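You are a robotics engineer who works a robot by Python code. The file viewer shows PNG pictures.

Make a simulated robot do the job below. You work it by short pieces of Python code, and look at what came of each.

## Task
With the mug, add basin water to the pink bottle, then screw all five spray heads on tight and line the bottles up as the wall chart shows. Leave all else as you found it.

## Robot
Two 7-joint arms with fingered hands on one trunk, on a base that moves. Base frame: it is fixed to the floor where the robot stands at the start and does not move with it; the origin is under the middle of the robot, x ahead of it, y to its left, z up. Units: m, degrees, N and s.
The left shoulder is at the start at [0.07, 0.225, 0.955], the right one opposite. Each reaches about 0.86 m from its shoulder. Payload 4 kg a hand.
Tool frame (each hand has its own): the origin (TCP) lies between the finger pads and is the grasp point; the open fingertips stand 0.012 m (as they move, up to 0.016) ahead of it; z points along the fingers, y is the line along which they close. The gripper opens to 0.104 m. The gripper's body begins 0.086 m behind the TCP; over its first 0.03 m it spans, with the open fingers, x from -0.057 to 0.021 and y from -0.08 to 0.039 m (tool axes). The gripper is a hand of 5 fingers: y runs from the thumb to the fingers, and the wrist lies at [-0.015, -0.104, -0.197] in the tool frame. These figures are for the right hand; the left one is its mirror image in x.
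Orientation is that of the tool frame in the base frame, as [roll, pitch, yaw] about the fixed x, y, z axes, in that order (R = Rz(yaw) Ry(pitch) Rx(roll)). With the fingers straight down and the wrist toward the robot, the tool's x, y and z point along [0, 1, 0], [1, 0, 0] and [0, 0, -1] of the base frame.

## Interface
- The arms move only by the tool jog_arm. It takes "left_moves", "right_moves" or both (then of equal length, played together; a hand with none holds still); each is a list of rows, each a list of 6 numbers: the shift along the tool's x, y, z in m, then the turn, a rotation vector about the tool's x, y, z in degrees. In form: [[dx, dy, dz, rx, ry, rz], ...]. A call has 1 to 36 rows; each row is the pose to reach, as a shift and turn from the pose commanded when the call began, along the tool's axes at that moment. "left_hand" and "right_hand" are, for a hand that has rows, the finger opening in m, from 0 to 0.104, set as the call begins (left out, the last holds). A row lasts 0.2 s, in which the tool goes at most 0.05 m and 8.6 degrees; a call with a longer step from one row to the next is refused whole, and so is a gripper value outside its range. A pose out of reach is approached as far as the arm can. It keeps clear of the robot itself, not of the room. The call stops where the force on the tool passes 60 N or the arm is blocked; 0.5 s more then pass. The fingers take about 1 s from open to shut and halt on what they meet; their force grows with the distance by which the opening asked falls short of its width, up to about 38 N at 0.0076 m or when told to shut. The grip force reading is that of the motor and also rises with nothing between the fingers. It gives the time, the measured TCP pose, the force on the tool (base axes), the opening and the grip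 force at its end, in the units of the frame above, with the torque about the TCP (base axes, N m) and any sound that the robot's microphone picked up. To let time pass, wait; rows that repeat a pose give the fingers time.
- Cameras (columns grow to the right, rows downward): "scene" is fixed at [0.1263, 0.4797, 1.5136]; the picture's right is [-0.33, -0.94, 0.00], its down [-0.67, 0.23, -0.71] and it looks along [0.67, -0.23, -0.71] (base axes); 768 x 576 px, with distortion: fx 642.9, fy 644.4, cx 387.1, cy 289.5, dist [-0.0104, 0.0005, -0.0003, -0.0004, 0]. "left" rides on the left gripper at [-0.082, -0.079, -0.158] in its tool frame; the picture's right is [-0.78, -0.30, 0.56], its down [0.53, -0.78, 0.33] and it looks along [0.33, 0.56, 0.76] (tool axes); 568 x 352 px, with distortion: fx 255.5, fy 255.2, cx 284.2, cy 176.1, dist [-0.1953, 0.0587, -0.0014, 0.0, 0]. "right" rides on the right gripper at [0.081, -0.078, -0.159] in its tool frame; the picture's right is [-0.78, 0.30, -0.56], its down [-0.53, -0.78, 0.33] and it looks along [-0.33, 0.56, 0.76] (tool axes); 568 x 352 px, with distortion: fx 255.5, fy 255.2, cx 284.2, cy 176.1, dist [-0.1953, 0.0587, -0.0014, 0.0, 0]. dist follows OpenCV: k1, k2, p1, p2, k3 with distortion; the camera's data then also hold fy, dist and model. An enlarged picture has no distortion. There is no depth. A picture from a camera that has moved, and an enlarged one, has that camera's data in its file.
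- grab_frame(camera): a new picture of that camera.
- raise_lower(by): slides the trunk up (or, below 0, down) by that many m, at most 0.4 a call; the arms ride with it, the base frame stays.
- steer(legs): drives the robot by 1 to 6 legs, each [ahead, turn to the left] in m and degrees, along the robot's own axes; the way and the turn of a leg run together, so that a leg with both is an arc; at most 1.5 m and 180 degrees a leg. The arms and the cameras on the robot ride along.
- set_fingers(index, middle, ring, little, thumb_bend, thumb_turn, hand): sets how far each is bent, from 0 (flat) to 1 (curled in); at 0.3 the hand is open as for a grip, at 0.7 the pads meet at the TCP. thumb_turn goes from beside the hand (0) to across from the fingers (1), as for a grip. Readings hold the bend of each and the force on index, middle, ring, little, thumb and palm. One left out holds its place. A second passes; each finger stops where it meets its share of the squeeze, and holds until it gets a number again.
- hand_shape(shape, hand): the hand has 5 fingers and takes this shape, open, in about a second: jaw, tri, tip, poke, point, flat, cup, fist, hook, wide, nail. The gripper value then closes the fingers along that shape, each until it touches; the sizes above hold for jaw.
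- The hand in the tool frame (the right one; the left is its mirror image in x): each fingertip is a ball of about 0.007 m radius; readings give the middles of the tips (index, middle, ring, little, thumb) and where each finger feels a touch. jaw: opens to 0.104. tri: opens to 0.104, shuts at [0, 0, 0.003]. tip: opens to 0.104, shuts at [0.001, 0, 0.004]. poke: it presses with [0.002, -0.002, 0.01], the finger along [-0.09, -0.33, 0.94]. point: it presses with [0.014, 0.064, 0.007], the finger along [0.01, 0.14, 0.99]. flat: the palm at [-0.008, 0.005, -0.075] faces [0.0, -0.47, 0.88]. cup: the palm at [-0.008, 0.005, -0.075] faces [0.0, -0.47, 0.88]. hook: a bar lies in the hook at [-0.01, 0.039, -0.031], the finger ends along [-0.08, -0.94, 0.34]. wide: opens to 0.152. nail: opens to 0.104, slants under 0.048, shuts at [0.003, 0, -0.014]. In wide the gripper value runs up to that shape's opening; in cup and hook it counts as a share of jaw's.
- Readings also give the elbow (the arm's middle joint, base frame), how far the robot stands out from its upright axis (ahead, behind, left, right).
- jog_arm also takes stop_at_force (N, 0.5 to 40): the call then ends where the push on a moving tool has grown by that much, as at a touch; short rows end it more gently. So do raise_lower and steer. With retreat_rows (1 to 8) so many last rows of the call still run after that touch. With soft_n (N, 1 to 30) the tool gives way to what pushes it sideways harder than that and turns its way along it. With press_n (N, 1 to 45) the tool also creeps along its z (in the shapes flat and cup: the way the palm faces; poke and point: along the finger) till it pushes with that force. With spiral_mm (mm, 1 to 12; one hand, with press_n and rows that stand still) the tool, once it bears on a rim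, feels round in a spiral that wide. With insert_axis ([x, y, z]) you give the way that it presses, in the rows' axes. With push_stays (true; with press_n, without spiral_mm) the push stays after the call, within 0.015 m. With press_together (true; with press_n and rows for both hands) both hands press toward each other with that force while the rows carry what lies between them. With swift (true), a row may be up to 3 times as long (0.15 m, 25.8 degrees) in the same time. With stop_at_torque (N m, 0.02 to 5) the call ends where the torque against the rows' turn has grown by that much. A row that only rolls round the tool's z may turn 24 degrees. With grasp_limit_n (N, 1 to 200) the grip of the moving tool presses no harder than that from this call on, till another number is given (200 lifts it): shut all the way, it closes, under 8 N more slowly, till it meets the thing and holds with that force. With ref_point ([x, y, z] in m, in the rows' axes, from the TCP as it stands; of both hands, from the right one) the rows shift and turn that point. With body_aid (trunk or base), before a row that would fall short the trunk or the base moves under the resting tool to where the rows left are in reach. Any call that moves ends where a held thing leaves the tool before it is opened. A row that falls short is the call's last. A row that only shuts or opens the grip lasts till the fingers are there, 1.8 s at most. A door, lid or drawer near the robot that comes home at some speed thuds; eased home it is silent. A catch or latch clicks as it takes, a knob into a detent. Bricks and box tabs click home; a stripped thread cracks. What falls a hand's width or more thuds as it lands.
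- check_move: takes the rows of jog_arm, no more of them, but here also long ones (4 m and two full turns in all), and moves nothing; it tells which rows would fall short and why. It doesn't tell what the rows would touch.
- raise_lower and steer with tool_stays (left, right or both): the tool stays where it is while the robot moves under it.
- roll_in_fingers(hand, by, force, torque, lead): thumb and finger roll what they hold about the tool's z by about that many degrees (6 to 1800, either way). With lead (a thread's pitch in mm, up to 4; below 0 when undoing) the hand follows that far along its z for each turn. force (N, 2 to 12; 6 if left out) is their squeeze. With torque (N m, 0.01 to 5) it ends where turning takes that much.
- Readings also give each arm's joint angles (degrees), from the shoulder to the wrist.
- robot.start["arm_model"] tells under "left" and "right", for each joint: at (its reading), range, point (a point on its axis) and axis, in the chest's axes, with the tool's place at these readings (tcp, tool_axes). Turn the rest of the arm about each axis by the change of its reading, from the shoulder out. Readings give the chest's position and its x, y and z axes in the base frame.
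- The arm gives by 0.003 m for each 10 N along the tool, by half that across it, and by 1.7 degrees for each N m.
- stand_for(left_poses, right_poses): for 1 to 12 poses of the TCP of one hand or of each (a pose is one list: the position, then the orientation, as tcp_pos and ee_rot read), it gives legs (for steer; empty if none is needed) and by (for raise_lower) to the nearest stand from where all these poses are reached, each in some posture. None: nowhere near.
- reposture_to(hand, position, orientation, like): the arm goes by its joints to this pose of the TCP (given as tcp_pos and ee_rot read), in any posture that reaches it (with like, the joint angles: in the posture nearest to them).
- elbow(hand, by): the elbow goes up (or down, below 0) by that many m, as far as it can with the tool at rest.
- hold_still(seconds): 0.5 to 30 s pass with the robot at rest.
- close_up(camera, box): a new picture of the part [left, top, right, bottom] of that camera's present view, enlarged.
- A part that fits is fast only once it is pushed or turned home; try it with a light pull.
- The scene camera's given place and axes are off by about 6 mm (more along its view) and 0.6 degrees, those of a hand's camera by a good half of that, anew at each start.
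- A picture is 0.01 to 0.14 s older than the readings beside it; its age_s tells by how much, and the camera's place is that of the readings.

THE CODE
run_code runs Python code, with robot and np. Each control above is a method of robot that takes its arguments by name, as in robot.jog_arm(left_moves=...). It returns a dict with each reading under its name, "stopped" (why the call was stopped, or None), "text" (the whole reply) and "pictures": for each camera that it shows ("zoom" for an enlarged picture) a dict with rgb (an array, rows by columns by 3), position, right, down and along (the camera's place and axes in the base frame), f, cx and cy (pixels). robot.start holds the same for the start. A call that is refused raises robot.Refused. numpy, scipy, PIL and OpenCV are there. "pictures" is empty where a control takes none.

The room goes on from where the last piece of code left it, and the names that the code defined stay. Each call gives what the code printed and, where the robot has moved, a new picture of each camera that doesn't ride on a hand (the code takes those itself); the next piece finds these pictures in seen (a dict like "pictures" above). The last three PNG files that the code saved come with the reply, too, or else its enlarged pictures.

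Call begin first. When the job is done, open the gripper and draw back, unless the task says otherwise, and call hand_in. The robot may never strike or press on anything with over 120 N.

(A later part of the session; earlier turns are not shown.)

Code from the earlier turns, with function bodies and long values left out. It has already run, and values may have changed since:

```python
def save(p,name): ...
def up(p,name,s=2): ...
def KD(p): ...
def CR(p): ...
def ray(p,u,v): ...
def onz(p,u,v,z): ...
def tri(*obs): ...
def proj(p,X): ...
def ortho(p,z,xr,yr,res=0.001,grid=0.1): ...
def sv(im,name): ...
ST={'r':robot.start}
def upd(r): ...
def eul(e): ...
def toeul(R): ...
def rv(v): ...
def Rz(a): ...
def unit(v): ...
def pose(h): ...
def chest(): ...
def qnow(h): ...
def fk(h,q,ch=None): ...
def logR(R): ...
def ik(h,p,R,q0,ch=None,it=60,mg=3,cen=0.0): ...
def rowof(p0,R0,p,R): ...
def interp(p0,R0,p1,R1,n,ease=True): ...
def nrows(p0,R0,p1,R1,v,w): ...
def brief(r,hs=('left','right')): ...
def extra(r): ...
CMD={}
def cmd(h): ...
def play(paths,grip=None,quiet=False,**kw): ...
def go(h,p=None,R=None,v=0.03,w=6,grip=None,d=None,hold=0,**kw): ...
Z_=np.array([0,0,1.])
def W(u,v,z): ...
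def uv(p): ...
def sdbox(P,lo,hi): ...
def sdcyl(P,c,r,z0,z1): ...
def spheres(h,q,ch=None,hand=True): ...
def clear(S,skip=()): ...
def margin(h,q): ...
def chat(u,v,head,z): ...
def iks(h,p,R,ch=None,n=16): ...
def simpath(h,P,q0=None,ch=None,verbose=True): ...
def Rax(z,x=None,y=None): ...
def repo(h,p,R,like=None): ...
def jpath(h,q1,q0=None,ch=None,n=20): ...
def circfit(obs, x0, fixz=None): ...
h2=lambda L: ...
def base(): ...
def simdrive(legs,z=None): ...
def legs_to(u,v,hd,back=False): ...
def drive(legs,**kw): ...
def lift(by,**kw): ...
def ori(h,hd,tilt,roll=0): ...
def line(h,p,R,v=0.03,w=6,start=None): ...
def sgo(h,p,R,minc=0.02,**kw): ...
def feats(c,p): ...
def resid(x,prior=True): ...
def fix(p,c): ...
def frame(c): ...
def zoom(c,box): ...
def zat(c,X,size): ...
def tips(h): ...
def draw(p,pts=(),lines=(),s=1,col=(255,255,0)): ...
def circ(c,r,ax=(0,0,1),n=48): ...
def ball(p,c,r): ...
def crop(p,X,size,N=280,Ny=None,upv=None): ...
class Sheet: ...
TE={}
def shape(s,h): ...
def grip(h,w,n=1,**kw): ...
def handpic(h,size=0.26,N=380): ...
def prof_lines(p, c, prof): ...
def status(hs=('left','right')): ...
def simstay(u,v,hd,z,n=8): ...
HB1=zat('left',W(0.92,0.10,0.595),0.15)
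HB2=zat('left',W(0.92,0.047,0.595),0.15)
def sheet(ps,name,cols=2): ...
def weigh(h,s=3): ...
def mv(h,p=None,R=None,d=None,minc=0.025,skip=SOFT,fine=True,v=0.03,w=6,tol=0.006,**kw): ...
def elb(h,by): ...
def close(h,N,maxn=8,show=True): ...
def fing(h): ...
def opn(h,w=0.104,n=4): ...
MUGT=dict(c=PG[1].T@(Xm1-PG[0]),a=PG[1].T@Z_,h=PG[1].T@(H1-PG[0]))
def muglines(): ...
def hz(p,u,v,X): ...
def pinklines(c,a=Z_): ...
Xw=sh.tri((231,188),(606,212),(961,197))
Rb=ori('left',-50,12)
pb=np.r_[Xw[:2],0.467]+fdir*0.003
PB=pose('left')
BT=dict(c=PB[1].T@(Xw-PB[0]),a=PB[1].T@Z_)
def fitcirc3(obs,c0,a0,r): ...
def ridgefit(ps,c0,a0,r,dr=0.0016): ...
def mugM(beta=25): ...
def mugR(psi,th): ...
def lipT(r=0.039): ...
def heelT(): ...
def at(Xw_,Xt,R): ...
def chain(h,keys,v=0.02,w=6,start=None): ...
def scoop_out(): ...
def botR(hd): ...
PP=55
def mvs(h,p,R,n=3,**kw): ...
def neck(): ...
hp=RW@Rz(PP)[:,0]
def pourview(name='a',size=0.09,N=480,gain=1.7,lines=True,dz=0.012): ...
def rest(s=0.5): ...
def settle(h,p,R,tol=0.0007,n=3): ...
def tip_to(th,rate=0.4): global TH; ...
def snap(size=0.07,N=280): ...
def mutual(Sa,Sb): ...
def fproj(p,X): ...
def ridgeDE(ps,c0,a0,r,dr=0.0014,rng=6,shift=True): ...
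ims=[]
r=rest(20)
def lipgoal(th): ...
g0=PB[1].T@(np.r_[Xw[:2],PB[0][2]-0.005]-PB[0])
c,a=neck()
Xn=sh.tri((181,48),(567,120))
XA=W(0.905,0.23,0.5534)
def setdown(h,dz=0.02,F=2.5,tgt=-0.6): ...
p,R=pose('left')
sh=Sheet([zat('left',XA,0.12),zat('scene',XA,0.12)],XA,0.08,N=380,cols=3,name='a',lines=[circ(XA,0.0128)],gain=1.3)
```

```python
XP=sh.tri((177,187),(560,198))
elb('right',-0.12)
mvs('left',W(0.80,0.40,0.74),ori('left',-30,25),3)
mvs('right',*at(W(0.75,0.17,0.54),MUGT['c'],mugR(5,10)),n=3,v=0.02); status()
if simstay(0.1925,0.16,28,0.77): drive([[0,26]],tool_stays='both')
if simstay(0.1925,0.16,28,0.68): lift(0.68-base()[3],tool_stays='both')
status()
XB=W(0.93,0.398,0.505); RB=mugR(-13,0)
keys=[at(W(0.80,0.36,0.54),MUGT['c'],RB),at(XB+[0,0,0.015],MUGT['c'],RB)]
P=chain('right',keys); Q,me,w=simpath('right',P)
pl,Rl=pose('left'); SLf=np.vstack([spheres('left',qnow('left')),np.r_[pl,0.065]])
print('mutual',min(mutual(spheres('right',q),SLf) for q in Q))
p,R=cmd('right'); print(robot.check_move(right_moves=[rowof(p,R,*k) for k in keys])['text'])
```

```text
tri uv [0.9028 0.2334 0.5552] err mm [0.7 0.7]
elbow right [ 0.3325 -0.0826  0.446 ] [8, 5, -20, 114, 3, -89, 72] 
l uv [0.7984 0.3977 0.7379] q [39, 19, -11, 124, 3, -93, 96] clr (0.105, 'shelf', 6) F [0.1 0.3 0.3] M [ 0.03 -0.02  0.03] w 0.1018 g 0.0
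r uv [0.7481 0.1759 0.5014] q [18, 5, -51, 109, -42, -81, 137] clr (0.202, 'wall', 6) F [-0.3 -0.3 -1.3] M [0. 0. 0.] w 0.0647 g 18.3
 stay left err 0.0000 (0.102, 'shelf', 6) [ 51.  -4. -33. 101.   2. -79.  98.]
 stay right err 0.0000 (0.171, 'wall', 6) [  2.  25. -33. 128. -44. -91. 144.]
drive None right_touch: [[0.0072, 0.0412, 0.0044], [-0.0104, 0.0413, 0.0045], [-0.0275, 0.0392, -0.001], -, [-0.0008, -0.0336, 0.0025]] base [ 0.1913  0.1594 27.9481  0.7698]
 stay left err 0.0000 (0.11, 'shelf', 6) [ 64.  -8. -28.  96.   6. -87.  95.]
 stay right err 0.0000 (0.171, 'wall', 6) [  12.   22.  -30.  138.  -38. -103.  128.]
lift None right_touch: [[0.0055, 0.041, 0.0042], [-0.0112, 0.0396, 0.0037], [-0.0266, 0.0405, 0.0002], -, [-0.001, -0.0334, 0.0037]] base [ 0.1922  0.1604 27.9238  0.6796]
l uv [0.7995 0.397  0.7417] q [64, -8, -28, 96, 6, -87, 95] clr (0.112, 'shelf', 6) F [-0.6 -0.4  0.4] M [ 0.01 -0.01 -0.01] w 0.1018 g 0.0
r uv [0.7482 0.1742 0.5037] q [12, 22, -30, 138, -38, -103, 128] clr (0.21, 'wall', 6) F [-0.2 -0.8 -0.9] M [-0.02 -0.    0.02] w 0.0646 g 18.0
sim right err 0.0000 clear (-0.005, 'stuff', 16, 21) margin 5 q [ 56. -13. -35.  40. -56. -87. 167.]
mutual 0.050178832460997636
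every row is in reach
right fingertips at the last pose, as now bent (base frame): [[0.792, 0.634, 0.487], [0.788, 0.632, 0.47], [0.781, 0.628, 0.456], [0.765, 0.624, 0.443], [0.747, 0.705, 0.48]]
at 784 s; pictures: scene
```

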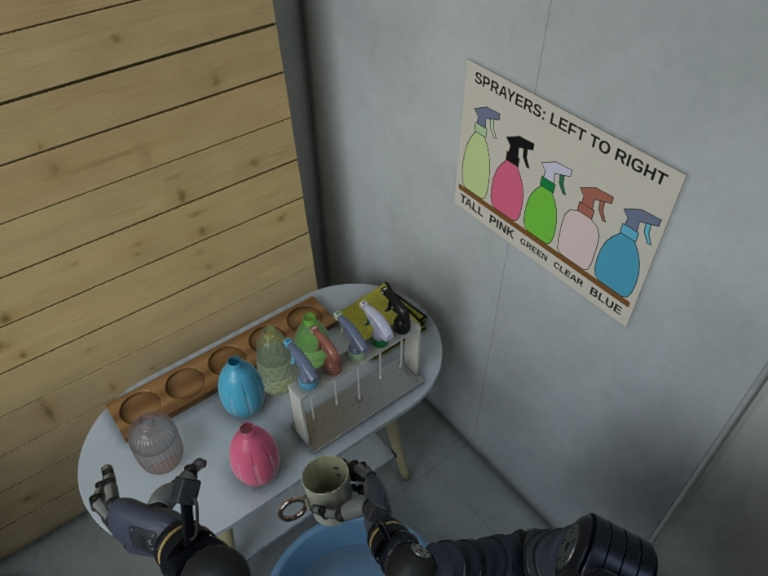

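```python
RB=mugR(-3,0)
mvs('right',*at(W(0.78,0.34,0.54),MUGT['c'],RB),n=2,v=0.02)
mvs('right',*at(W(0.86,0.385,0.53),MUGT['c'],RB),n=1,v=0.015)
mv('right',*at(XB+[0,0,0.010],MUGT['c'],RB),v=0.012); status(('right',))
setdown('right',F=2.0,tgt=-0.25); fing('right')
opn('right',0.085,3); opn('right',0.104,3); rest(1)
p,R=pose('right'); mv('right',p-R[:,2]*0.09,fine=False,v=0.01)
mvs('right',W(0.78,0.25,0.55),ori('right',30,25),2); status()
sh=Sheet([zat('left',XB,0.2),zat('scene',XB,0.2),zat('right',XB,0.2)],XB,0.18,N=380,cols=3,name='a',lines=[circ(XB,0.039)],gain=1.3)
```

```text
r uv [0.9335 0.4029 0.4773] q [53, -2, -49, 56, -41, -86, 164] clr (0.273, 'wall', 0) F [ 0.6 -0.2 -1.6] M [-0.02  0.02  0.02] w 0.0646 g 18.0
>> stopped in row 8 (right hand): the force on the tool changed by as much as was asked; the commanded pose now lies on the row's line, as far along as the tool got
stopped: stopped in row 8 (right hand): the force on the tool changed by as muc
  z 0.4693 F [ 0.07  0.15 -0.11]
r w 0.0649 g 17.8 ff [11.1, 6.0, 2.4, 0.0, 19.5, 0.0] bend [0.41, 0.41, 0.41, 0.47, 0.5, 1.0] touch [[0.0066, 0.041, 0.0038], [-0.0109, 0.0394, 0.0042], [-0.0267, 0.0399, 0.0001], None, [-0.0007, -0.0334, 0.0036]] F [ 0.4 -1.1  0.2]
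l uv [0.7987 0.3974 0.7389] q [64, -8, -28, 96, 6, -87, 95] clr (0.113, 'shelf', 6) F [-1.   0.3  0.3] M [-0.01  0.03  0.  ] w 0.1018 g 0.1
r uv [0.7781 0.2497 0.5488] q [30, 12, -36, 124, -41, -108, 121] clr (0.271, 'wall', 0) F [-0.6 -0.   0.2] M [ 0.    0.01 -0.04] w 0.0991 g 0.1
at 813 s; pictures: scene, a.png
```

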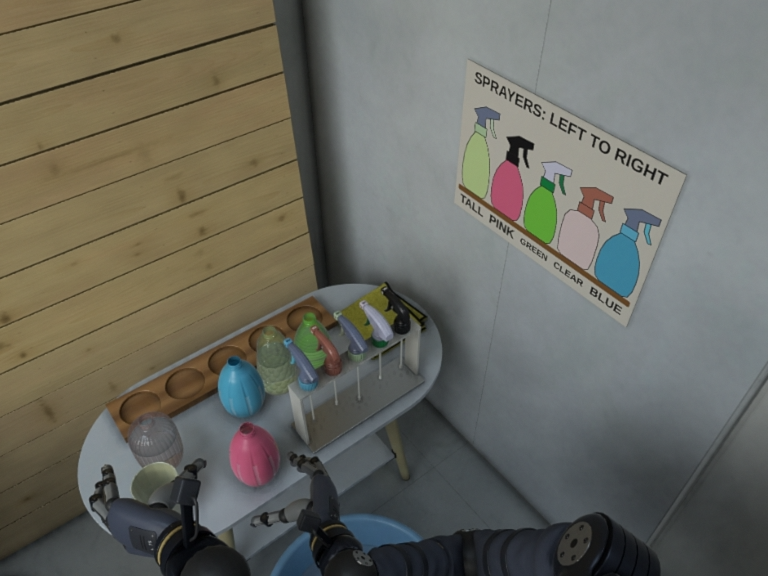

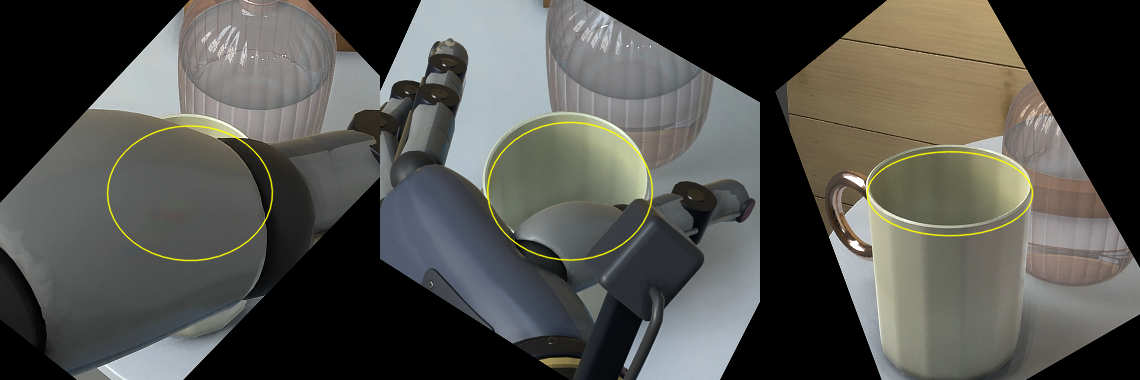

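```python
XMB=sh.tri((566,180),(949,186))
if simstay(*base()[:3],0.75): lift(0.75-base()[3],tool_stays='both')
mvs('right',W(0.80,0.10,0.60),ori('right',30,25),1)
mvs('right',W(0.83,-0.10,0.60),ori('right',15,15),2); rest(); status()
HV1={k:zat('right',np.r_[TE[k][:2],0.595],0.16) for k in TE}
ks=['blue','clear','tall','green','pink']
sh=Sheet([HV1[k] for k in ks],[np.r_[TE[k][:2],0.59] for k in ks],0.10,N=380,cols=3,name='a',gain=1.4,lines=[circ(np.r_[TE[k][:2],z],0.018) for k in ks for z in (0.564,0.58)])
q0=qnow('right')
for tilt in (90,78):
    ph=np.r_[TE['pink'][:2],0.576]; Rh=ori('right',0,tilt)
    Q,_,_=simpath('right',chain('right',[(ph+[0,0,0.08],Rh),(ph,Rh)])); s=(ph,Rh)
    pb_=np.r_[XP[:2],0.55]
    for k in [(ph+[0,0,0.15],Rh),(pb_+[0,0,0.17],ori('right',100,tilt)),(pb_+[0,0,0.17],ori('right',195,tilt)),(pb_,ori('right',195,tilt)),(pb_,ori('right',105,tilt)),(pb_,ori('right',15,tilt))]:
        Q,_,_=simpath('right',line('right',*k,start=s),q0=Q[-1]); s=k
```

```text
tri uv [0.9356 0.4001 0.5039] err mm [0.7 0.7]
 stay left err 0.0002 (0.111, 'shelf', 6) [ 53.  -5. -32. 100.   3. -81.  97.]
 stay right err 0.0002 (0.267, 'wall', 6) [  21.   15.  -38.  120.  -44. -101.  131.]
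lift None  base [ 0.192   0.1593 27.9238  0.7475]
l uv [0.7991 0.3971 0.7392] q [54, -5, -32, 100, 3, -81, 97] clr (0.108, 'shelf', 6) F [-0.5  0.1  0.1] M [-0.    0.02 -0.02] w 0.1018 g 0.1
r uv [ 0.8321 -0.0999  0.599 ] q [-20, 39, 24, 135, -17, -74, 138] clr (0.05, 'wall', 6) F [ 0.1 -0.9  0. ] M [ 0.   -0.02  0.01] w 0.0991 g 0.1
sim right err 0.0001 clear (-0.009, 'stuff', 16, 22) margin 3 q [ 112.   61. -120.   72.   73. -104.  123.]
sim right err 0.0000 clear (0.005, 'stuff', 16, 0) margin 3 q [ 133.   53. -133.   62.   80. -112.  111.]
sim right err 0.0002 clear (0.125, 'wall', 6, 0) margin 4 q [ 124.   39. -115.   80.   85.  -71.   58.]
sim right err 0.0000 clear (0.135, 'stuff', 16, 0) margin 22 q [106.  30. -91.  33. 127. -93. -68.]
sim right err 0.0002 clear (-0.035, 'stuff', 16, 7) margin 24 q [ 91.  37. -92.  48. 126. -76. -72.]
sim right err 0.0000 clear (-0.035, 'stuff', 16, 0) margin 28 q [ 109.   43. -119.   88.   70.  -56.   68.]
sim right err 0.0000 clear (-0.035, 'stuff', 16, 0) margin 11 q [ 100.   14. -117.   47.   86. -104.  130.]
sim right err 0.0002 clear (-0.014, 'stuff', 16, 19) margin 3 q [ 106.   69. -108.   84.   61. -104.  133.]
sim right err 0.0000 clear (0.0, 'stuff', 16, 0) margin 3 q [ 132.   61. -123.   76.   69. -112.  122.]
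sim right err 0.0002 clear (0.085, 'wall', 6, 0) margin 4 q [ 121.   46. -109.   83.   86.  -66.   61.]
sim right err 0.0708 clear (0.129, 'stuff', 16, 17) margin 3 q [ 105.   11.  -85.    5.  120. -111.  -78.]
sim right err 0.0751 clear (-0.04, 'stuff', 16, 7) margin 3 q [ 88.  18. -80.   7. 118. -98. -81.]
sim right err 0.1208 clear (-0.046, 'stuff', 16, 9) margin 3 q [  93.   11. -127.    5.  136.  -70.    5.]
sim right err 0.1280 clear (-0.041, 'stuff', 16, 0) margin 3 q [  91.   -6. -144.    5.  106. -100.  115.]
at 820 s; pictures: scene, a.png
```

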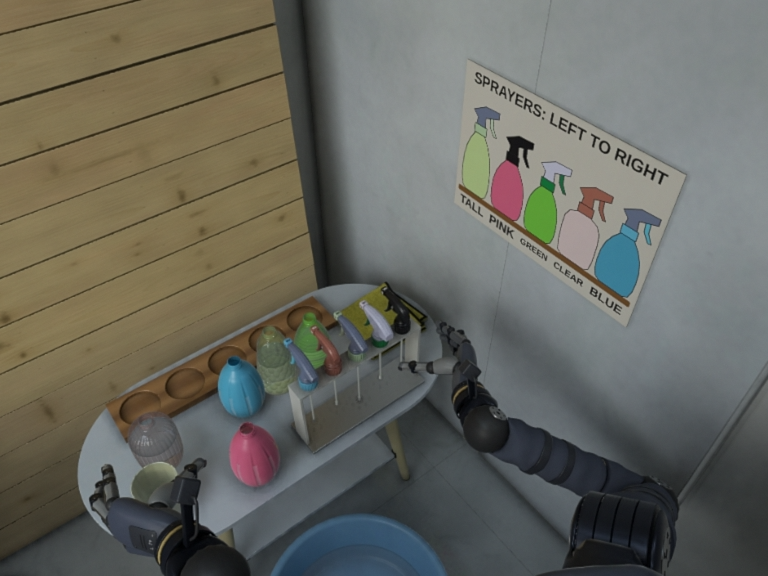

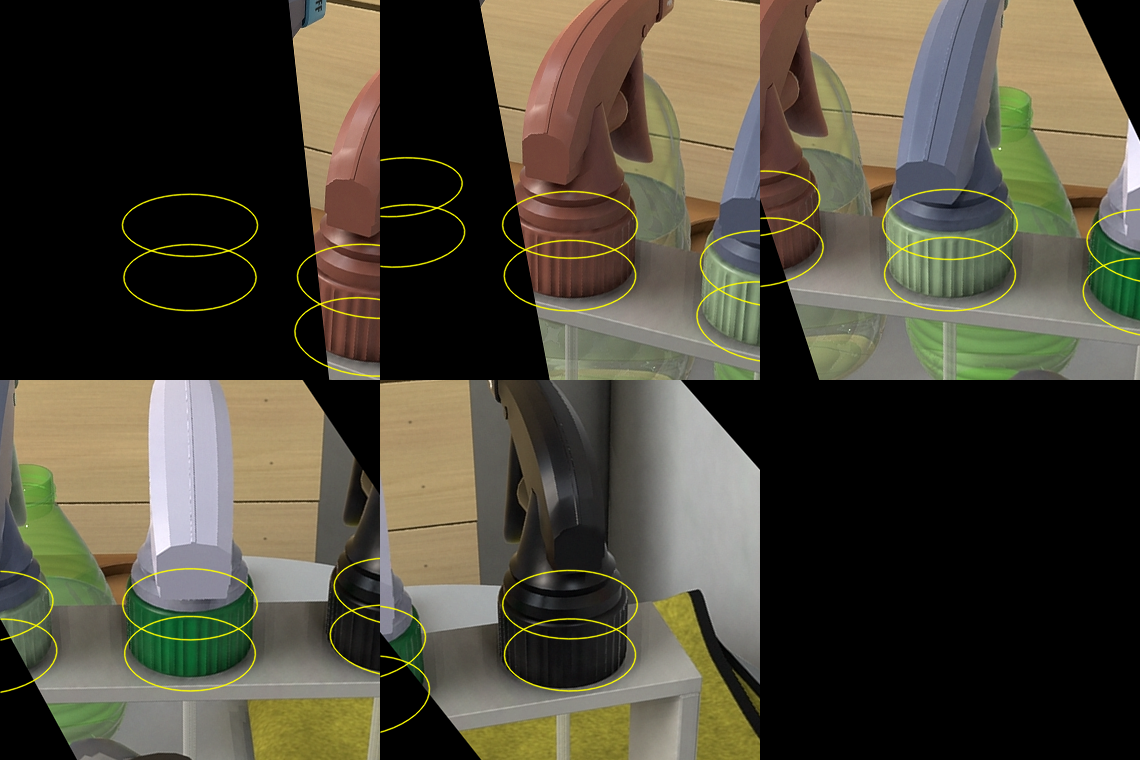

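```python
mvs('right',W(0.82,0.02,0.68),ori('right',45,35),2); 
if simstay(*base()[:3],0.79): lift(0.79-base()[3],tool_stays='both')
mvs('right',W(0.90,0.06,0.72),ori('right',80,75),2); status()
elb('right',0.15)
HC={k:np.r_[TE[k][:2],0.5655] for k in TE}
Rh=ori('right',25,90); ph=np.r_[HC['pink'][:2],0.578]
simpath('right',chain('right',[(ph+[0,0,0.09],Rh),(ph,Rh),(ph+[0,0,0.15],Rh)]))
mvs('right',ph+[0,0,0.09],Rh,3); grip('right',0.046,3); settle('right',ph+[0,0,0.09],Rh); status()
HV2={k:zat('right',np.r_[TE[k][:2],0.59],0.16) for k in TE}
sh=Sheet([HV2[k] for k in ks],[np.r_[TE[k][:2],0.59] for k in ks],0.10,N=380,cols=3,name='a',gain=1.5,lines=[circ(np.r_[TE[k][:2],z],0.017) for k in ks for z in (0.5655,0.580)])
```

```text
Traceback (most recent call last):
  File "code77", line 2, in <module>
    mvs('right',W(0.82,0.02,0.68),ori('right',45,35),2);
    ~~~^^^^^^^^^^^^^^^^^^^^^^^^^^^^^^^^^^^^^^^^^^^^^^^^
  File "code54", line 4, in mvs
    for k in interp(p0,R0,np.array(p),R,n,ease=False): mv(h,*k,fine=False,**kw)
                                                       ~~^^^^^^^^^^^^^^^^^^^^^^
  File "code33", line 9, in mv
    if me>0.003 or wc[0]<minc: raise RuntimeError('not moved %s err %.4f %s q %s'%(h,me,wc,q.round()))
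                               ^^^^^^^^^^^^^^^^^^^^^^^^^^^^^^^^^^^^^^^^^^^^^^^^^^^^^^^^^^^^^^^^^^^^^^^
RuntimeError: not moved right err 0.0000 (0.02, 'wall', 6) q [-16.  52.  27. 140.   7. -81. 126.]
at 820 s; pictures: none, as the robot has not moved
```

```python
mvs('right',W(0.83,0.08,0.67),ori('right',15,20),2); status(('right',))
mvs('right',W(0.89,0.10,0.72),ori('right',45,45),2); status(('right',))
if simstay(*base()[:3],0.79): lift(0.79-base()[3],tool_stays='both')
mvs('right',W(0.92,0.08,0.72),ori('right',80,75),2); status()
elb('right',0.15)
HC={k:np.r_[TE[k][:2],0.5655] for k in TE}
Rh=ori('right',25,90); ph=np.r_[HC['pink'][:2],0.578]
simpath('right',chain('right',[(ph+[0,0,0.09],Rh),(ph,Rh),(ph+[0,0,0.15],Rh)]))
mvs('right',ph+[0,0,0.09],Rh,3); grip('right',0.046,3); settle('right',ph+[0,0,0.09],Rh); status()
HV2={k:zat('right',np.r_[TE[k][:2],0.59],0.16) for k in TE}
sh=Sheet([HV2[k] for k in ks],[np.r_[TE[k][:2],0.59] for k in ks],0.10,N=380,cols=3,name='a',gain=1.5,lines=[circ(np.r_[TE[k][:2],z],0.017) for k in ks for z in (0.5655,0.580)])
```

```text
r uv [0.8326 0.0778 0.6694] q [25, 25, -13, 132, -36, -107, 116] clr (0.221, 'wall', 6) F [-0.6 -0.  -0.8] M [-0.02  0.03  0.  ] w 0.0991 g 0.1
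r uv [0.8926 0.1012 0.7212] q [48, 24, 3, 116, 0, -112, 76] clr (0.262, 'wall', 6) F [-0.2 -0.3  0.4] M [ 0.01 -0.06  0.03] w 0.0991 g 0.1
 stay left err 0.0001 (0.11, 'shelf', 6) [ 48.  -3. -33. 101.   1. -76.  98.]
 stay right err 0.0002 (0.271, 'wall', 0) [  41.   19.    6.  117.   -4. -107.   73.]
lift None  base [ 0.1923  0.1591 27.9238  0.7871]
l uv [0.7988 0.3976 0.7392] q [49, -4, -33, 101, 1, -77, 97] clr (0.112, 'shelf', 6) F [-0.3 -0.6  0.2] M [ 0.01  0.03 -0.05] w 0.1018 g 0.1
r uv [0.9187 0.0803 0.7199] q [56, 35, -2, 95, 24, -111, 40] clr (0.214, 'wall', 6) F [0.  0.1 0.2] M [-0.01  0.   -0.03] w 0.0991 g 0.1
elbow right [ 0.6274 -0.1994  0.7986] [92, 67, -72, 95, 64, -82, 69] 
sim right err 0.0002 clear (-0.007, 'stuff', 16, 19) margin 3 q [ 110.   68.  -93.   79.   56. -112.   92.]
l uv [0.799  0.3971 0.74  ] q [48, -3, -33, 101, 1, -76, 98] clr (0.111, 'shelf', 6) F [0.4 0.2 1. ] M [0.03 0.01 0.  ] w 0.1018 g 0.1
r uv [ 0.9168 -0.1204  0.6684] q [89, 70, -76, 83, 50, -110, 94] clr (0.063, 'wall', 6) F [ 0.2  0.4 -0.1] M [ 0.01 -0.03  0.02] w 0.0463 g 0.1
at 842 s; pictures: scene, a.png
```

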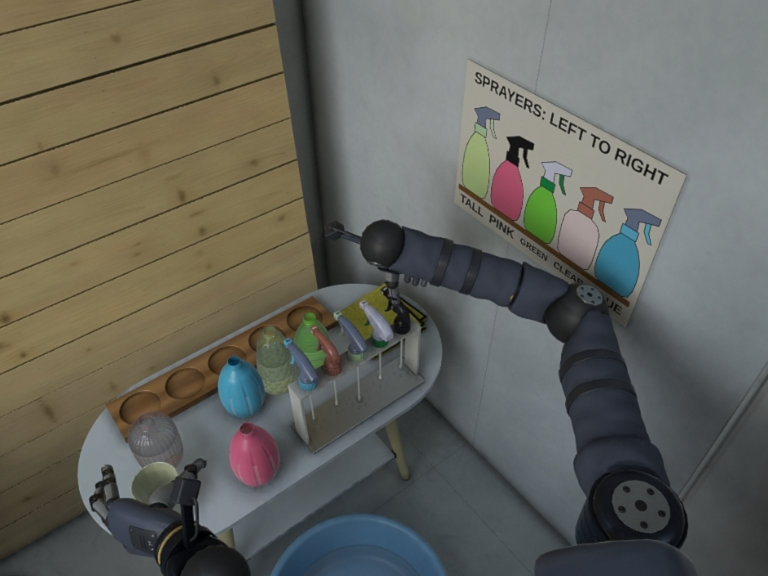

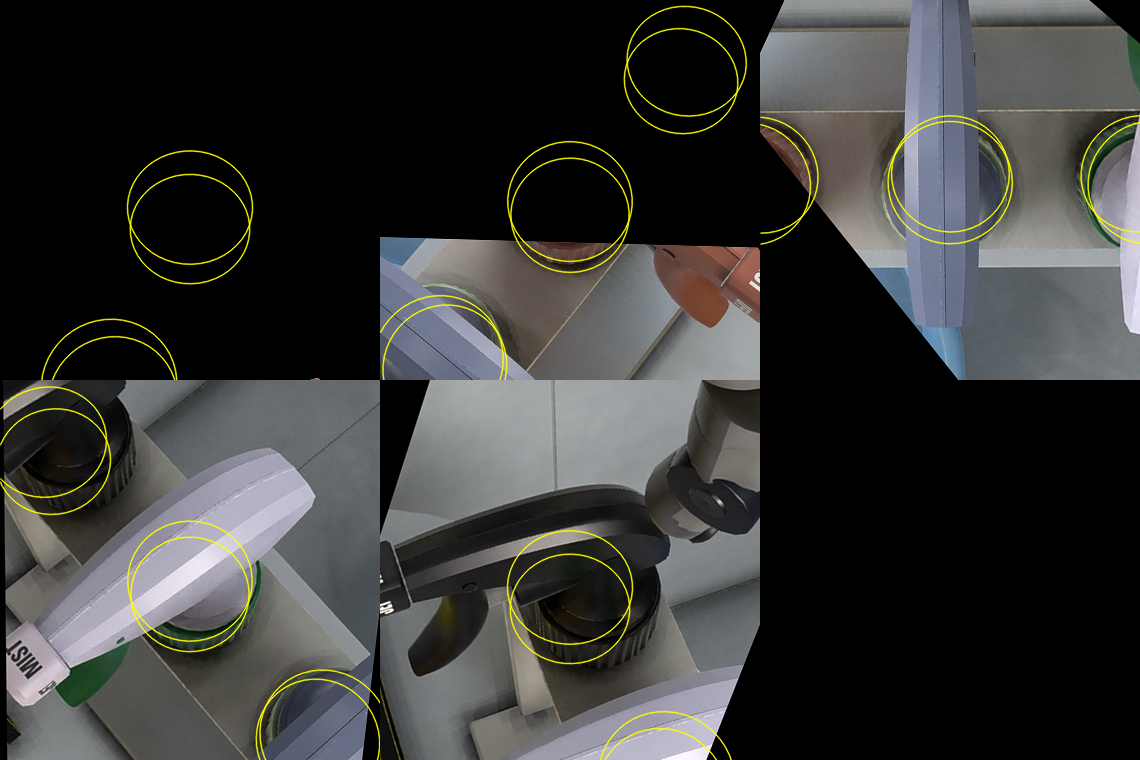

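```python
HC['pink']=onz(*sh.ob(600,594),0.582); HC['tall']=onz(*sh.ob(945,183),0.582); HC['green']=onz(*sh.ob(202,577),0.582)
for k in ('pink','green','tall'): print(k,uv(HC[k]))
HC['clear']=W(0.909,0.0475,0.582); HC['blue']=W(0.909,0.1025,0.582)
LN=[circ(np.r_[HC[k][:2],z],0.017) for k in ks for z in (0.568,0.582)]
sh=Sheet([HV2['tall'],HV2['green'],HV2['pink'],HV1['tall'],HV1['green'],HV1['pink'],HB1,HB2,HV1['clear']],[HC[k] for k in ('tall','green','pink')*2+('blue','clear','clear')],0.06,N=300,cols=3,name='a',gain=1.8,lines=LN)
```

```text
pink [ 0.9096 -0.1149  0.582 ]
green [ 0.9086 -0.0612  0.582 ]
tall [ 0.9116 -0.0073  0.582 ]
at 842 s; pictures: a.png
```

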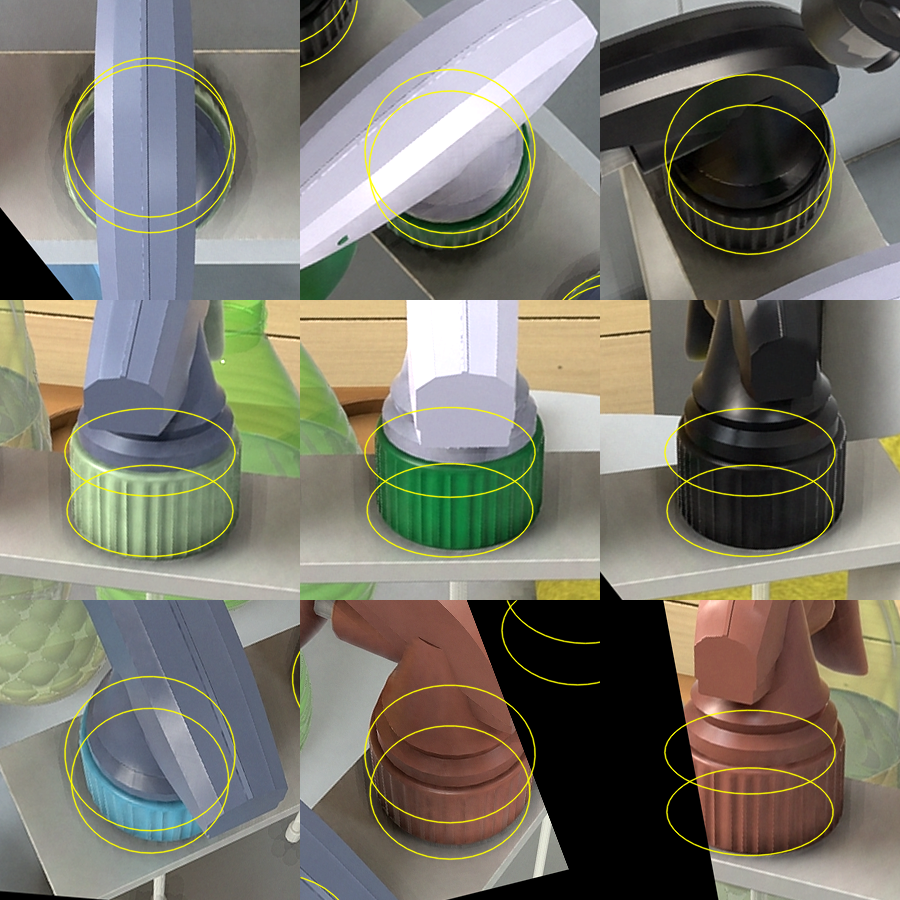

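```python
HC['pink']=W(0.9097,-0.1162,0.578); HC['green']=W(0.9095,-0.0622,0.578); HC['tall']=W(0.9105,-0.0077,0.578); HC['clear']=W(0.910,0.0465,0.578); HC['blue']=W(0.910,0.1015,0.578)
CX=np.array([-0.0015,0,0])
ph=np.r_[HC['pink'][:2],0.60]-Rh@CX
mv('right',np.r_[ph[:2],0.65],Rh)
r=mv('right',np.r_[ph[:2],0.595],Rh,v=0.005,stop_at_force=2.0,fine=False); assert not r['stopped']
settle('right',np.r_[ph[:2],0.595],Rh)
r=mv('right',np.r_[ph[:2],0.574],Rh,v=0.0012,stop_at_force=2.0,fine=False); rest(1); status(('right',)); fing('right'); print(tips('right')[:,2])
z=zat('right',HC['pink'],0.14); z2=zat('scene',HC['pink'],0.14); z3=zat('left',HC['pink'],0.14)
sh=Sheet([z,z2,z3],HC['pink']+[0,0,0.01],0.11,N=380,cols=3,name='a',gain=1.8)
```

```text
>> stopped in row 22 (right hand): the force on the tool changed by as much as was asked; the commanded pose now lies on the row's line, as far along as the tool got
stopped: stopped in row 22 (right hand): the force on the tool changed by as mu
r uv [ 0.9105 -0.117   0.5794] q [77, 72, -77, 86, 50, -100, 104] clr (0.054, 'wall', 6) F [0.2 0.2 1.8] M [-0.08 -0.01  0.02] w 0.0456 g 0.0
r w 0.0456 g 0.0 ff [0.0, 1.8, 0.1, 0.0, 0.1, 0.0] bend [0.53, 0.52, 0.52, 0.52, 0.51, 1.0] touch [None, [-0.0079, 0.0298, 0.0123], None, None, None] F [0.2 0.2 1.8]
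[0.5744 0.5762 0.579  0.5918 0.5769]
at 858 s; pictures: scene, a.png
```

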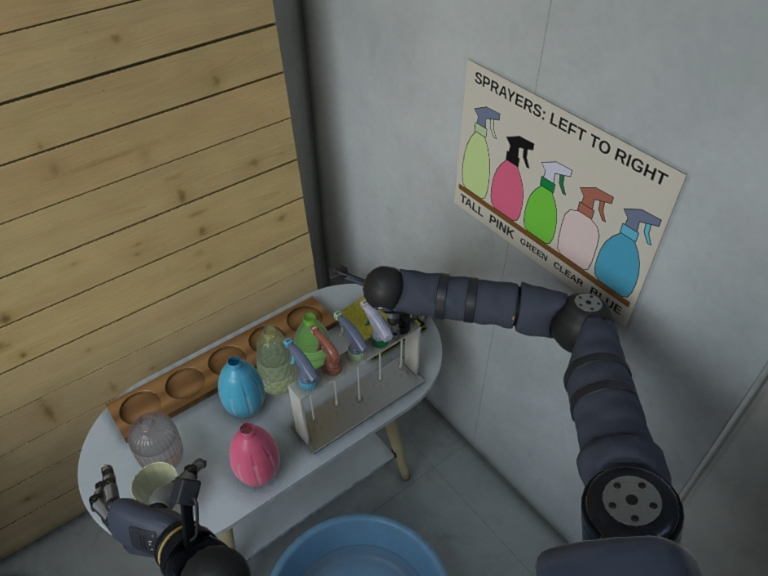

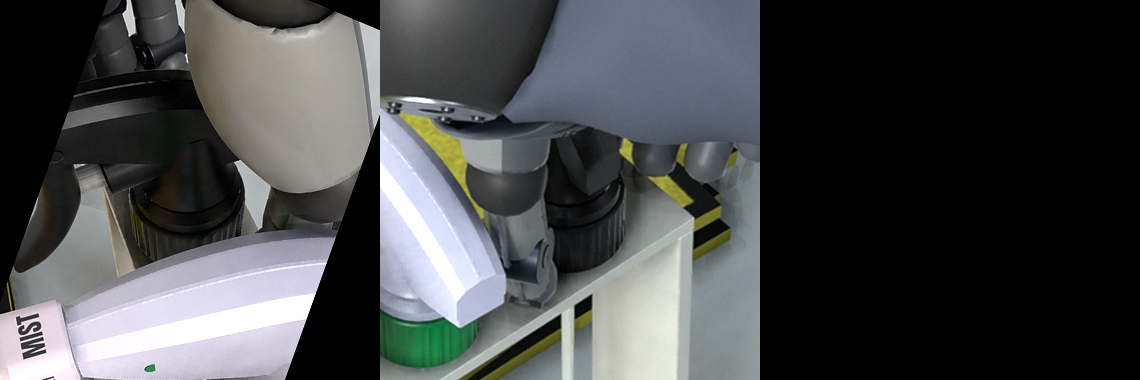

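```python
CMD.pop('right',None); settle('right',np.r_[ph[:2],0.5818],Rh)
close('right',16); rest(); PH=pose('right'); CMD.pop('right',None); print(uv(PH[0]),ST['r']['right_fingertips'])
r=mv('right',d=[0,0,0.02],v=0.003,stop_at_force=2.5,fine=False); print(weigh('right',2)); fing('right')
zs=zat('scene',np.r_[HC['pink'][:2],0.52],0.25); zr=zat('right',HC['pink']+[0,0,0.02],0.14)
sh=Sheet([zs,zr],[np.r_[HC['pink'][:2],0.53],HC['pink']+[0,0,0.02]],0.16,N=480,cols=3,name='a',gain=1.8,lines=[np.array([np.r_[HC['pink'][:2],0.45],np.r_[HC['pink'][:2],0.6]])])
```

```text
r w 0.0262 g 15.7 ff [7.9, 5.5, 0.0, 0.0, 12.7, 0.0] bend [0.61, 0.62, 0.66, 0.66, 0.58, 1.0] touch [[0.0047, 0.0153, 0.0029], [-0.0084, 0.0143, 0.0037], None, None, [0.0001, -0.0159, 0.002]] F [ 0.7  0.3 -0.9]
[ 0.9118 -0.1158  0.5837] [[0.0055, 0.0202, 0.0043], [-0.0108, 0.0176, 0.0043], [-0.0276, 0.0129, 0.0006], [-0.0437, 0.0153, -0.0117], [0.0015, -0.0213, 0.0021]]
[-0.01  0.06 -0.29]
r w 0.0253 g 16.2 ff [7.5, 5.3, 0.2, 0.0, 12.7, 0.1] bend [0.61, 0.62, 0.66, 0.66, 0.58, 1.0] touch [[0.005, 0.0154, 0.003], [-0.0085, 0.0137, 0.0043], None, None, [-0.0002, -0.0165, 0.0017]] F [-0.3  0.2 -0.3]
at 869 s; pictures: scene, a.png
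```

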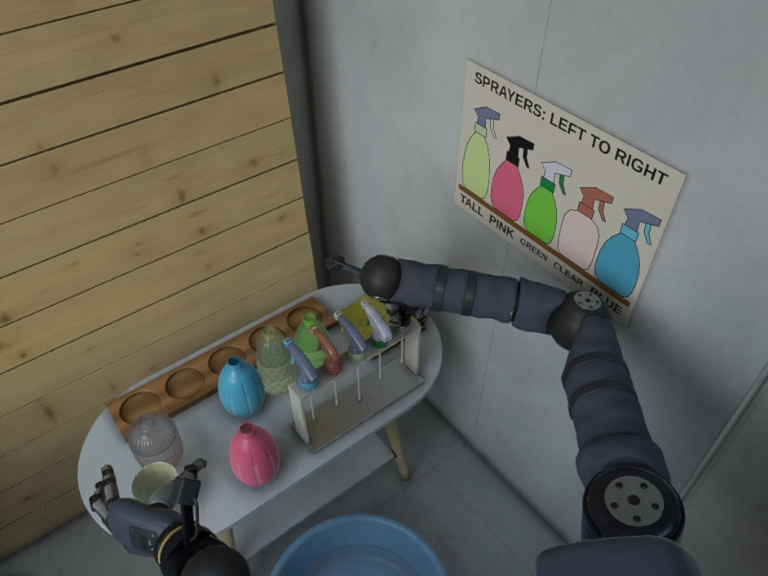

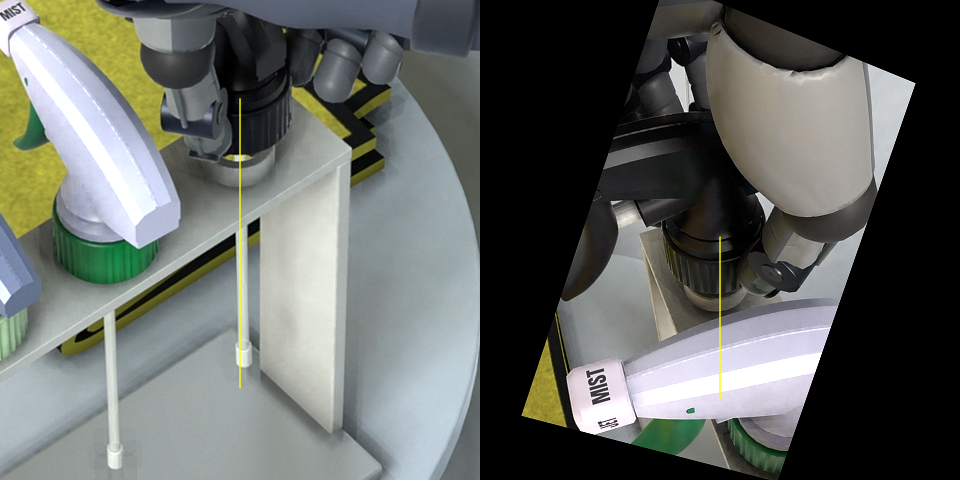

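```python
def vline(h,xy,z,step=0.035,v=0.006,F=2.5):
    """straight vertical travel with force guard and re-centring"""
    R=cmd(h)[1]
    while True:
        z0=cmd(h)[0][2]; z1=z if abs(z-z0)<step*1.2 else z0+np.sign(z-z0)*step
        r=mv(h,np.r_[xy[:2],z1],R,v=v,stop_at_force=F,fine=False)
        if r['stopped']: return False
        rest(); p,_=pose(h); e=np.r_[xy[:2]-p[:2],0]
        if np.linalg.norm(e)>0.0012: settle(h,np.r_[xy[:2],z1],R,tol=0.001,n=1)
        if z1==z: return True
CMD['right']=(cmd('right')[0],Rh)
ok=vline('right',ph,0.75); status(('right',)); fing('right')
zs=zat('scene',np.r_[HC['pink'][:2],0.6],0.25)
sh=Sheet([zs],np.r_[HC['pink'][:2],0.6],0.16,N=480,cols=3,name='a',gain=1.8)
```

```text
r uv [ 0.9094 -0.1159  0.7509] q [106, 68, -86, 81, 53, -116, 91] clr (0.071, 'wall', 6) F [ 0.4 -0.1  0. ] M [-0.   -0.01  0.02] w 0.0246 g 15.6
r w 0.0246 g 15.6 ff [7.5, 6.8, 0.1, 0.0, 13.7, 0.0] bend [0.61, 0.63, 0.66, 0.66, 0.59, 1.0] touch [[0.0047, 0.0143, 0.0028], [-0.0085, 0.0127, 0.0033], None, None, [0.0008, -0.017, 0.0028]] F [ 0.4 -0.1  0. ]
at 886 s; pictures: scene, a.png
```

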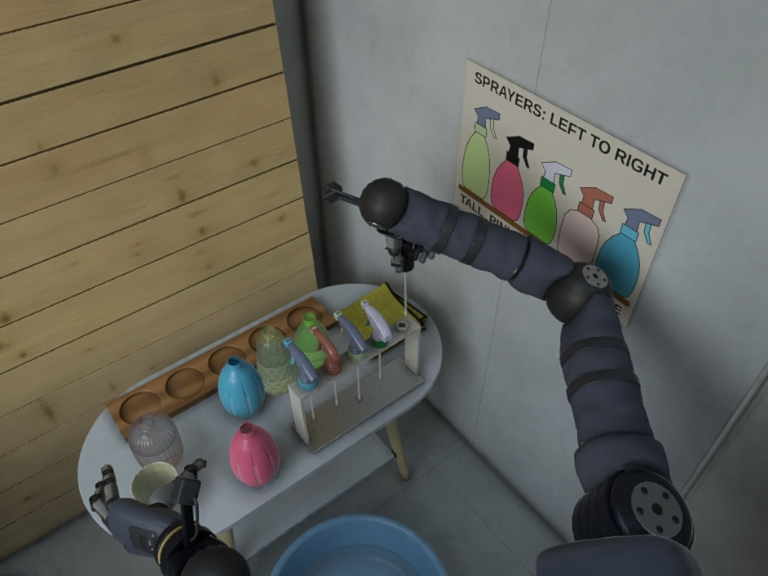

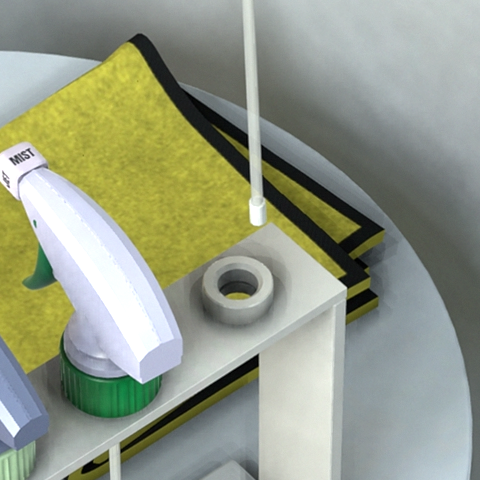

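```python
CMD.pop('right',None)
mv('right',W(0.90,-0.11,0.748),ori('right',45,90),fine=False,v=0.01,w=4)
mvs('right',W(0.84,-0.07,0.745),ori('right',80,90),1,v=0.015); mvs('right',W(0.84,0.08,0.745),ori('right',120,90),2,v=0.02); status(('right',))
if simstay(*base()[:3],0.755): lift(0.755-base()[3],tool_stays='both')
def holdpose(X,zh=0.467,hd=-42,tilt=14,deep=0.002):
    R=ori('left',hd,tilt); return np.r_[X[:2],zh]+unit(np.r_[R[:2,2],0])*deep,R
pb,Rb=holdpose(XP); LPRE=W(0.79,0.315,0.52)
mvs('left',LPRE,Rb,3); mv('left',pb-Rb[:,2]*0.075,Rb); status()
r=mv('left',pb,Rb,stop_at_force=2.5,v=0.008); assert not r['stopped']
close('left',22); rest(); CMD.pop('left',None); status(('left',))
def look(X,size=0.08,cams=('left','scene','right'),lines=(),pts=(),N=380,name='a',gain=1.5,cols=3):
    return Sheet([zat(c,X,size*1.6) for c in cams],np.array(X),size,N=N,cols=cols,name=name,lines=lines,pts=pts,gain=gain)
sh=look(XP,lines=[circ(XP,0.0128)])
```

```text
Traceback (most recent call last):
  File "code83", line 4, in <module>
    mvs('right',W(0.84,-0.07,0.745),ori('right',80,90),1,v=0.015); mvs('right',W(0.84,0.08,0.745),ori('right',120,90),2,v=0.02); status(('right',))
    ~~~^^^^^^^^^^^^^^^^^^^^^^^^^^^^^^^^^^^^^^^^^^^^^^^^^^^^^^^^^^
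  File "code54", line 4, in mvs
    for k in interp(p0,R0,np.array(p),R,n,ease=False): mv(h,*k,fine=False,**kw)
                                                       ~~^^^^^^^^^^^^^^^^^^^^^^
  File "code33", line 9, in mv
    if me>0.003 or wc[0]<minc: raise RuntimeError('not moved %s err %.4f %s q %s'%(h,me,wc,q.round()))
                               ^^^^^^^^^^^^^^^^^^^^^^^^^^^^^^^^^^^^^^^^^^^^^^^^^^^^^^^^^^^^^^^^^^^^^^^
RuntimeError: not moved right err 0.0002 (-0.002, 'wall', 6) q [107.  86. -81. 109.  67. -94.  55.]
at 888 s; pictures: scene
```

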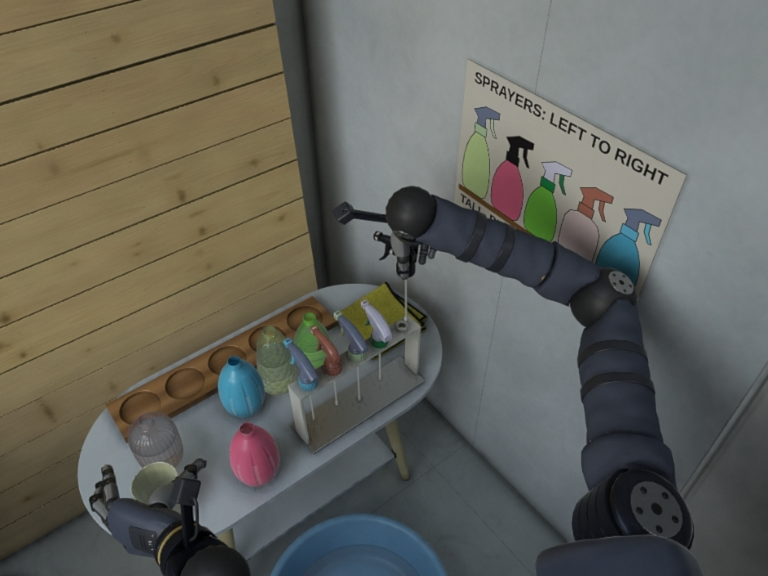

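```python
elb('right',0.07)
mvs('right',W(0.89,-0.11,0.785),ori('right',50,90),1,v=0.012); status(('right',))
mvs('right',W(0.885,0.10,0.785),ori('right',100,90),3,v=0.02); status(('right',))
mvs('right',W(0.89,0.19,0.755),ori('right',140,90),2,v=0.02); status(('right',))
def holdpose(X,zh=0.467,hd=-42,tilt=14,deep=0.002):
    R=ori('left',hd,tilt); return np.r_[X[:2],zh]+unit(np.r_[R[:2,2],0])*deep,R
def look(X,size=0.08,cams=('left','scene','right'),lines=(),pts=(),N=380,name='a',gain=1.5,cols=3):
    return Sheet([zat(c,X,size*1.6) for c in cams],np.array(X),size,N=N,cols=cols,name=name,lines=lines,pts=pts,gain=gain)
pb,Rb=holdpose(XP); LPRE=W(0.79,0.315,0.52)
mvs('left',W(0.78,0.36,0.60),ori('left',-40,18),2)
if simstay(*base()[:3],0.76): lift(0.76-base()[3],tool_stays='both')
mvs('left',LPRE,Rb,1); mv('left',pb-Rb[:,2]*0.075,Rb); status()
r=mv('left',pb,Rb,stop_at_force=2.5,v=0.008); assert not r['stopped']
close('left',22); rest(); CMD.pop('left',None); status(('left',))
sh=look(XP,lines=[circ(XP,0.0128)])
```

```text
elbow right [ 0.5723 -0.2364  0.9035] [149, 69, -141, 90, 72, -93, 83] 
r uv [ 0.8912 -0.11    0.7844] q [147, 71, -129, 90, 69, -98, 74] clr (0.033, 'wall', 6) F [-0.2  0.2 -0.6] M [ 0.03 -0.03  0.01] w 0.0249 g 16.1
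r uv [0.8861 0.0976 0.7847] q [134, 59, -118, 93, 84, -76, 49] clr (0.095, 'wall', 6) F [ 0.2 -0.4 -0.4] M [ 0.03 -0.02  0.  ] w 0.0249 g 16.2
r uv [0.8924 0.1871 0.7536] q [120, 53, -109, 81, 104, -62, 6] clr (0.136, 'wall', 6) F [-0.4 -0.4 -0.2] M [0.02 0.05 0.  ] w 0.0249 g 16.4
 stay left err 0.0001 (0.057, 'shelf', 6) [ 40.  11. -49. 102.   2. -51. 114.]
 stay right err 0.0001 (0.137, 'wall', 6) [ 123.   51. -107.   77.  106.  -66.    4.]
lift None right_touch: [[0.0042, 0.015, 0.0032], [-0.0078, 0.0139, 0.0041], -, -, [0.0001, -0.0179, 0.0022]] base [ 0.1917  0.1608 27.9238  0.7598]
l uv [0.85   0.2828 0.4853] q [39, -2, -58, 70, -24, -27, 138] clr (0.13, 'shelf', 6) F [-0.6 -0.4  0.1] M [ 0.02 -0.02 -0.01] w 0.1018 g 0.1
r uv [0.8929 0.1871 0.7537] q [123, 51, -108, 77, 106, -66, 4] clr (0.145, 'wall', 6) F [ 0.7  0.2 -0.7] M [-0.02  0.01  0.02] w 0.0252 g 16.1
l w 0.0883 g 21.8 ff [12.1, 5.4, 4.2, 0.0, 20.1, 0.0] bend [0.39, 0.38, 0.4, 0.42, 0.34, 0.99] touch [[-0.006, 0.0428, 0.0039], [0.0114, 0.0447, 0.0039], [0.0264, 0.0424, 0.0002], None, [-0.0006, -0.0412, -0.0142]] F [0.5 0.8 0.4]
l uv [0.9049 0.2316 0.4659] q [52, -15, -74, 43, -40, -24, 172] clr (0.179, 'shelf', 6) F [1.2 1.4 0.3] M [ 0.09 -0.05 -0.01] w 0.0884 g 22.2
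at 919 s; pictures: scene, a.png
```

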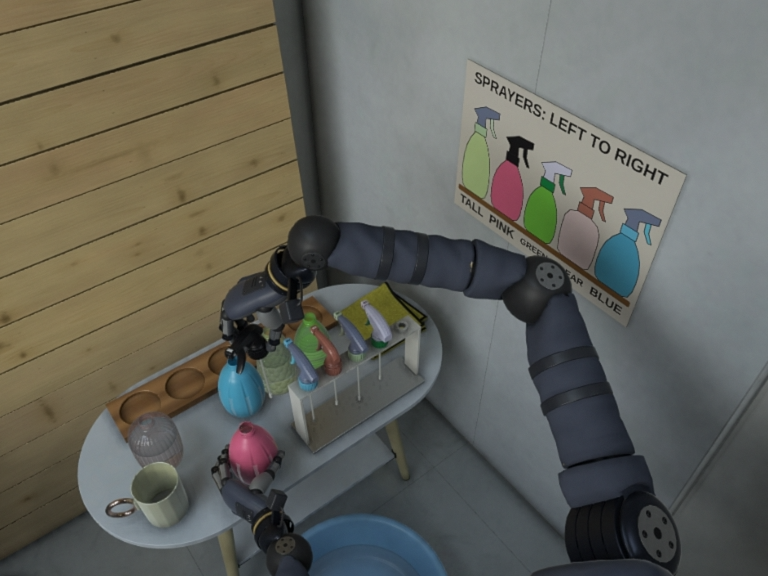

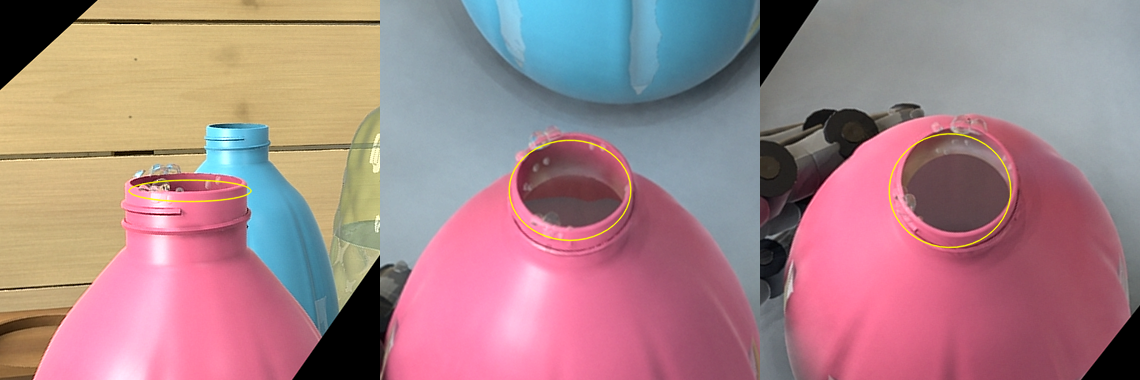

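```python
XP=sh.tri((186,185),(572,182),(955,186))
H0=190
mvs('right',np.r_[XP[:2],0.735],ori('right',H0,90),2,v=0.015); settle('right',np.r_[XP[:2],0.735],ori('right',H0,90)); status(('right',)); fing('right')
p,R=pose('right'); Xe=p-[0,0,0.146]
ze=[zat(c,Xe-[0,0,0.01],0.12) for c in ('left','scene','right')]; zc=[zat(c,p,0.12) for c in ('left','scene','right')]
sh=Sheet(ze+zc,[Xe-[0,0,0.01]]*3+[p-[0,0,0.01]]*3,0.08,N=380,cols=3,name='a',gain=1.7,lines=[np.array([p,Xe]),circ(p-[0,0,0.0167],0.017)])
```

```text
tri uv [0.904  0.233  0.5559] err mm [0.9 0.5 0.5]
r uv [0.905  0.234  0.7348] q [107, 32, -92, 37, 127, -90, -62] clr (0.263, 'wall', 6) F [-0.3  0.4 -0.8] M [-0.03 -0.    0.01] w 0.0247 g 16.1
r w 0.0247 g 16.1 ff [7.7, 6.6, 0.0, 0.0, 12.9, 0.0] bend [0.61, 0.62, 0.66, 0.66, 0.58, 1.0] touch [[0.0039, 0.0148, 0.0034], [-0.0079, 0.0139, 0.0033], None, None, [-0.0003, -0.0168, 0.0021]] F [-0.3  0.4 -0.8]
at 926 s; pictures: scene, a.png
```

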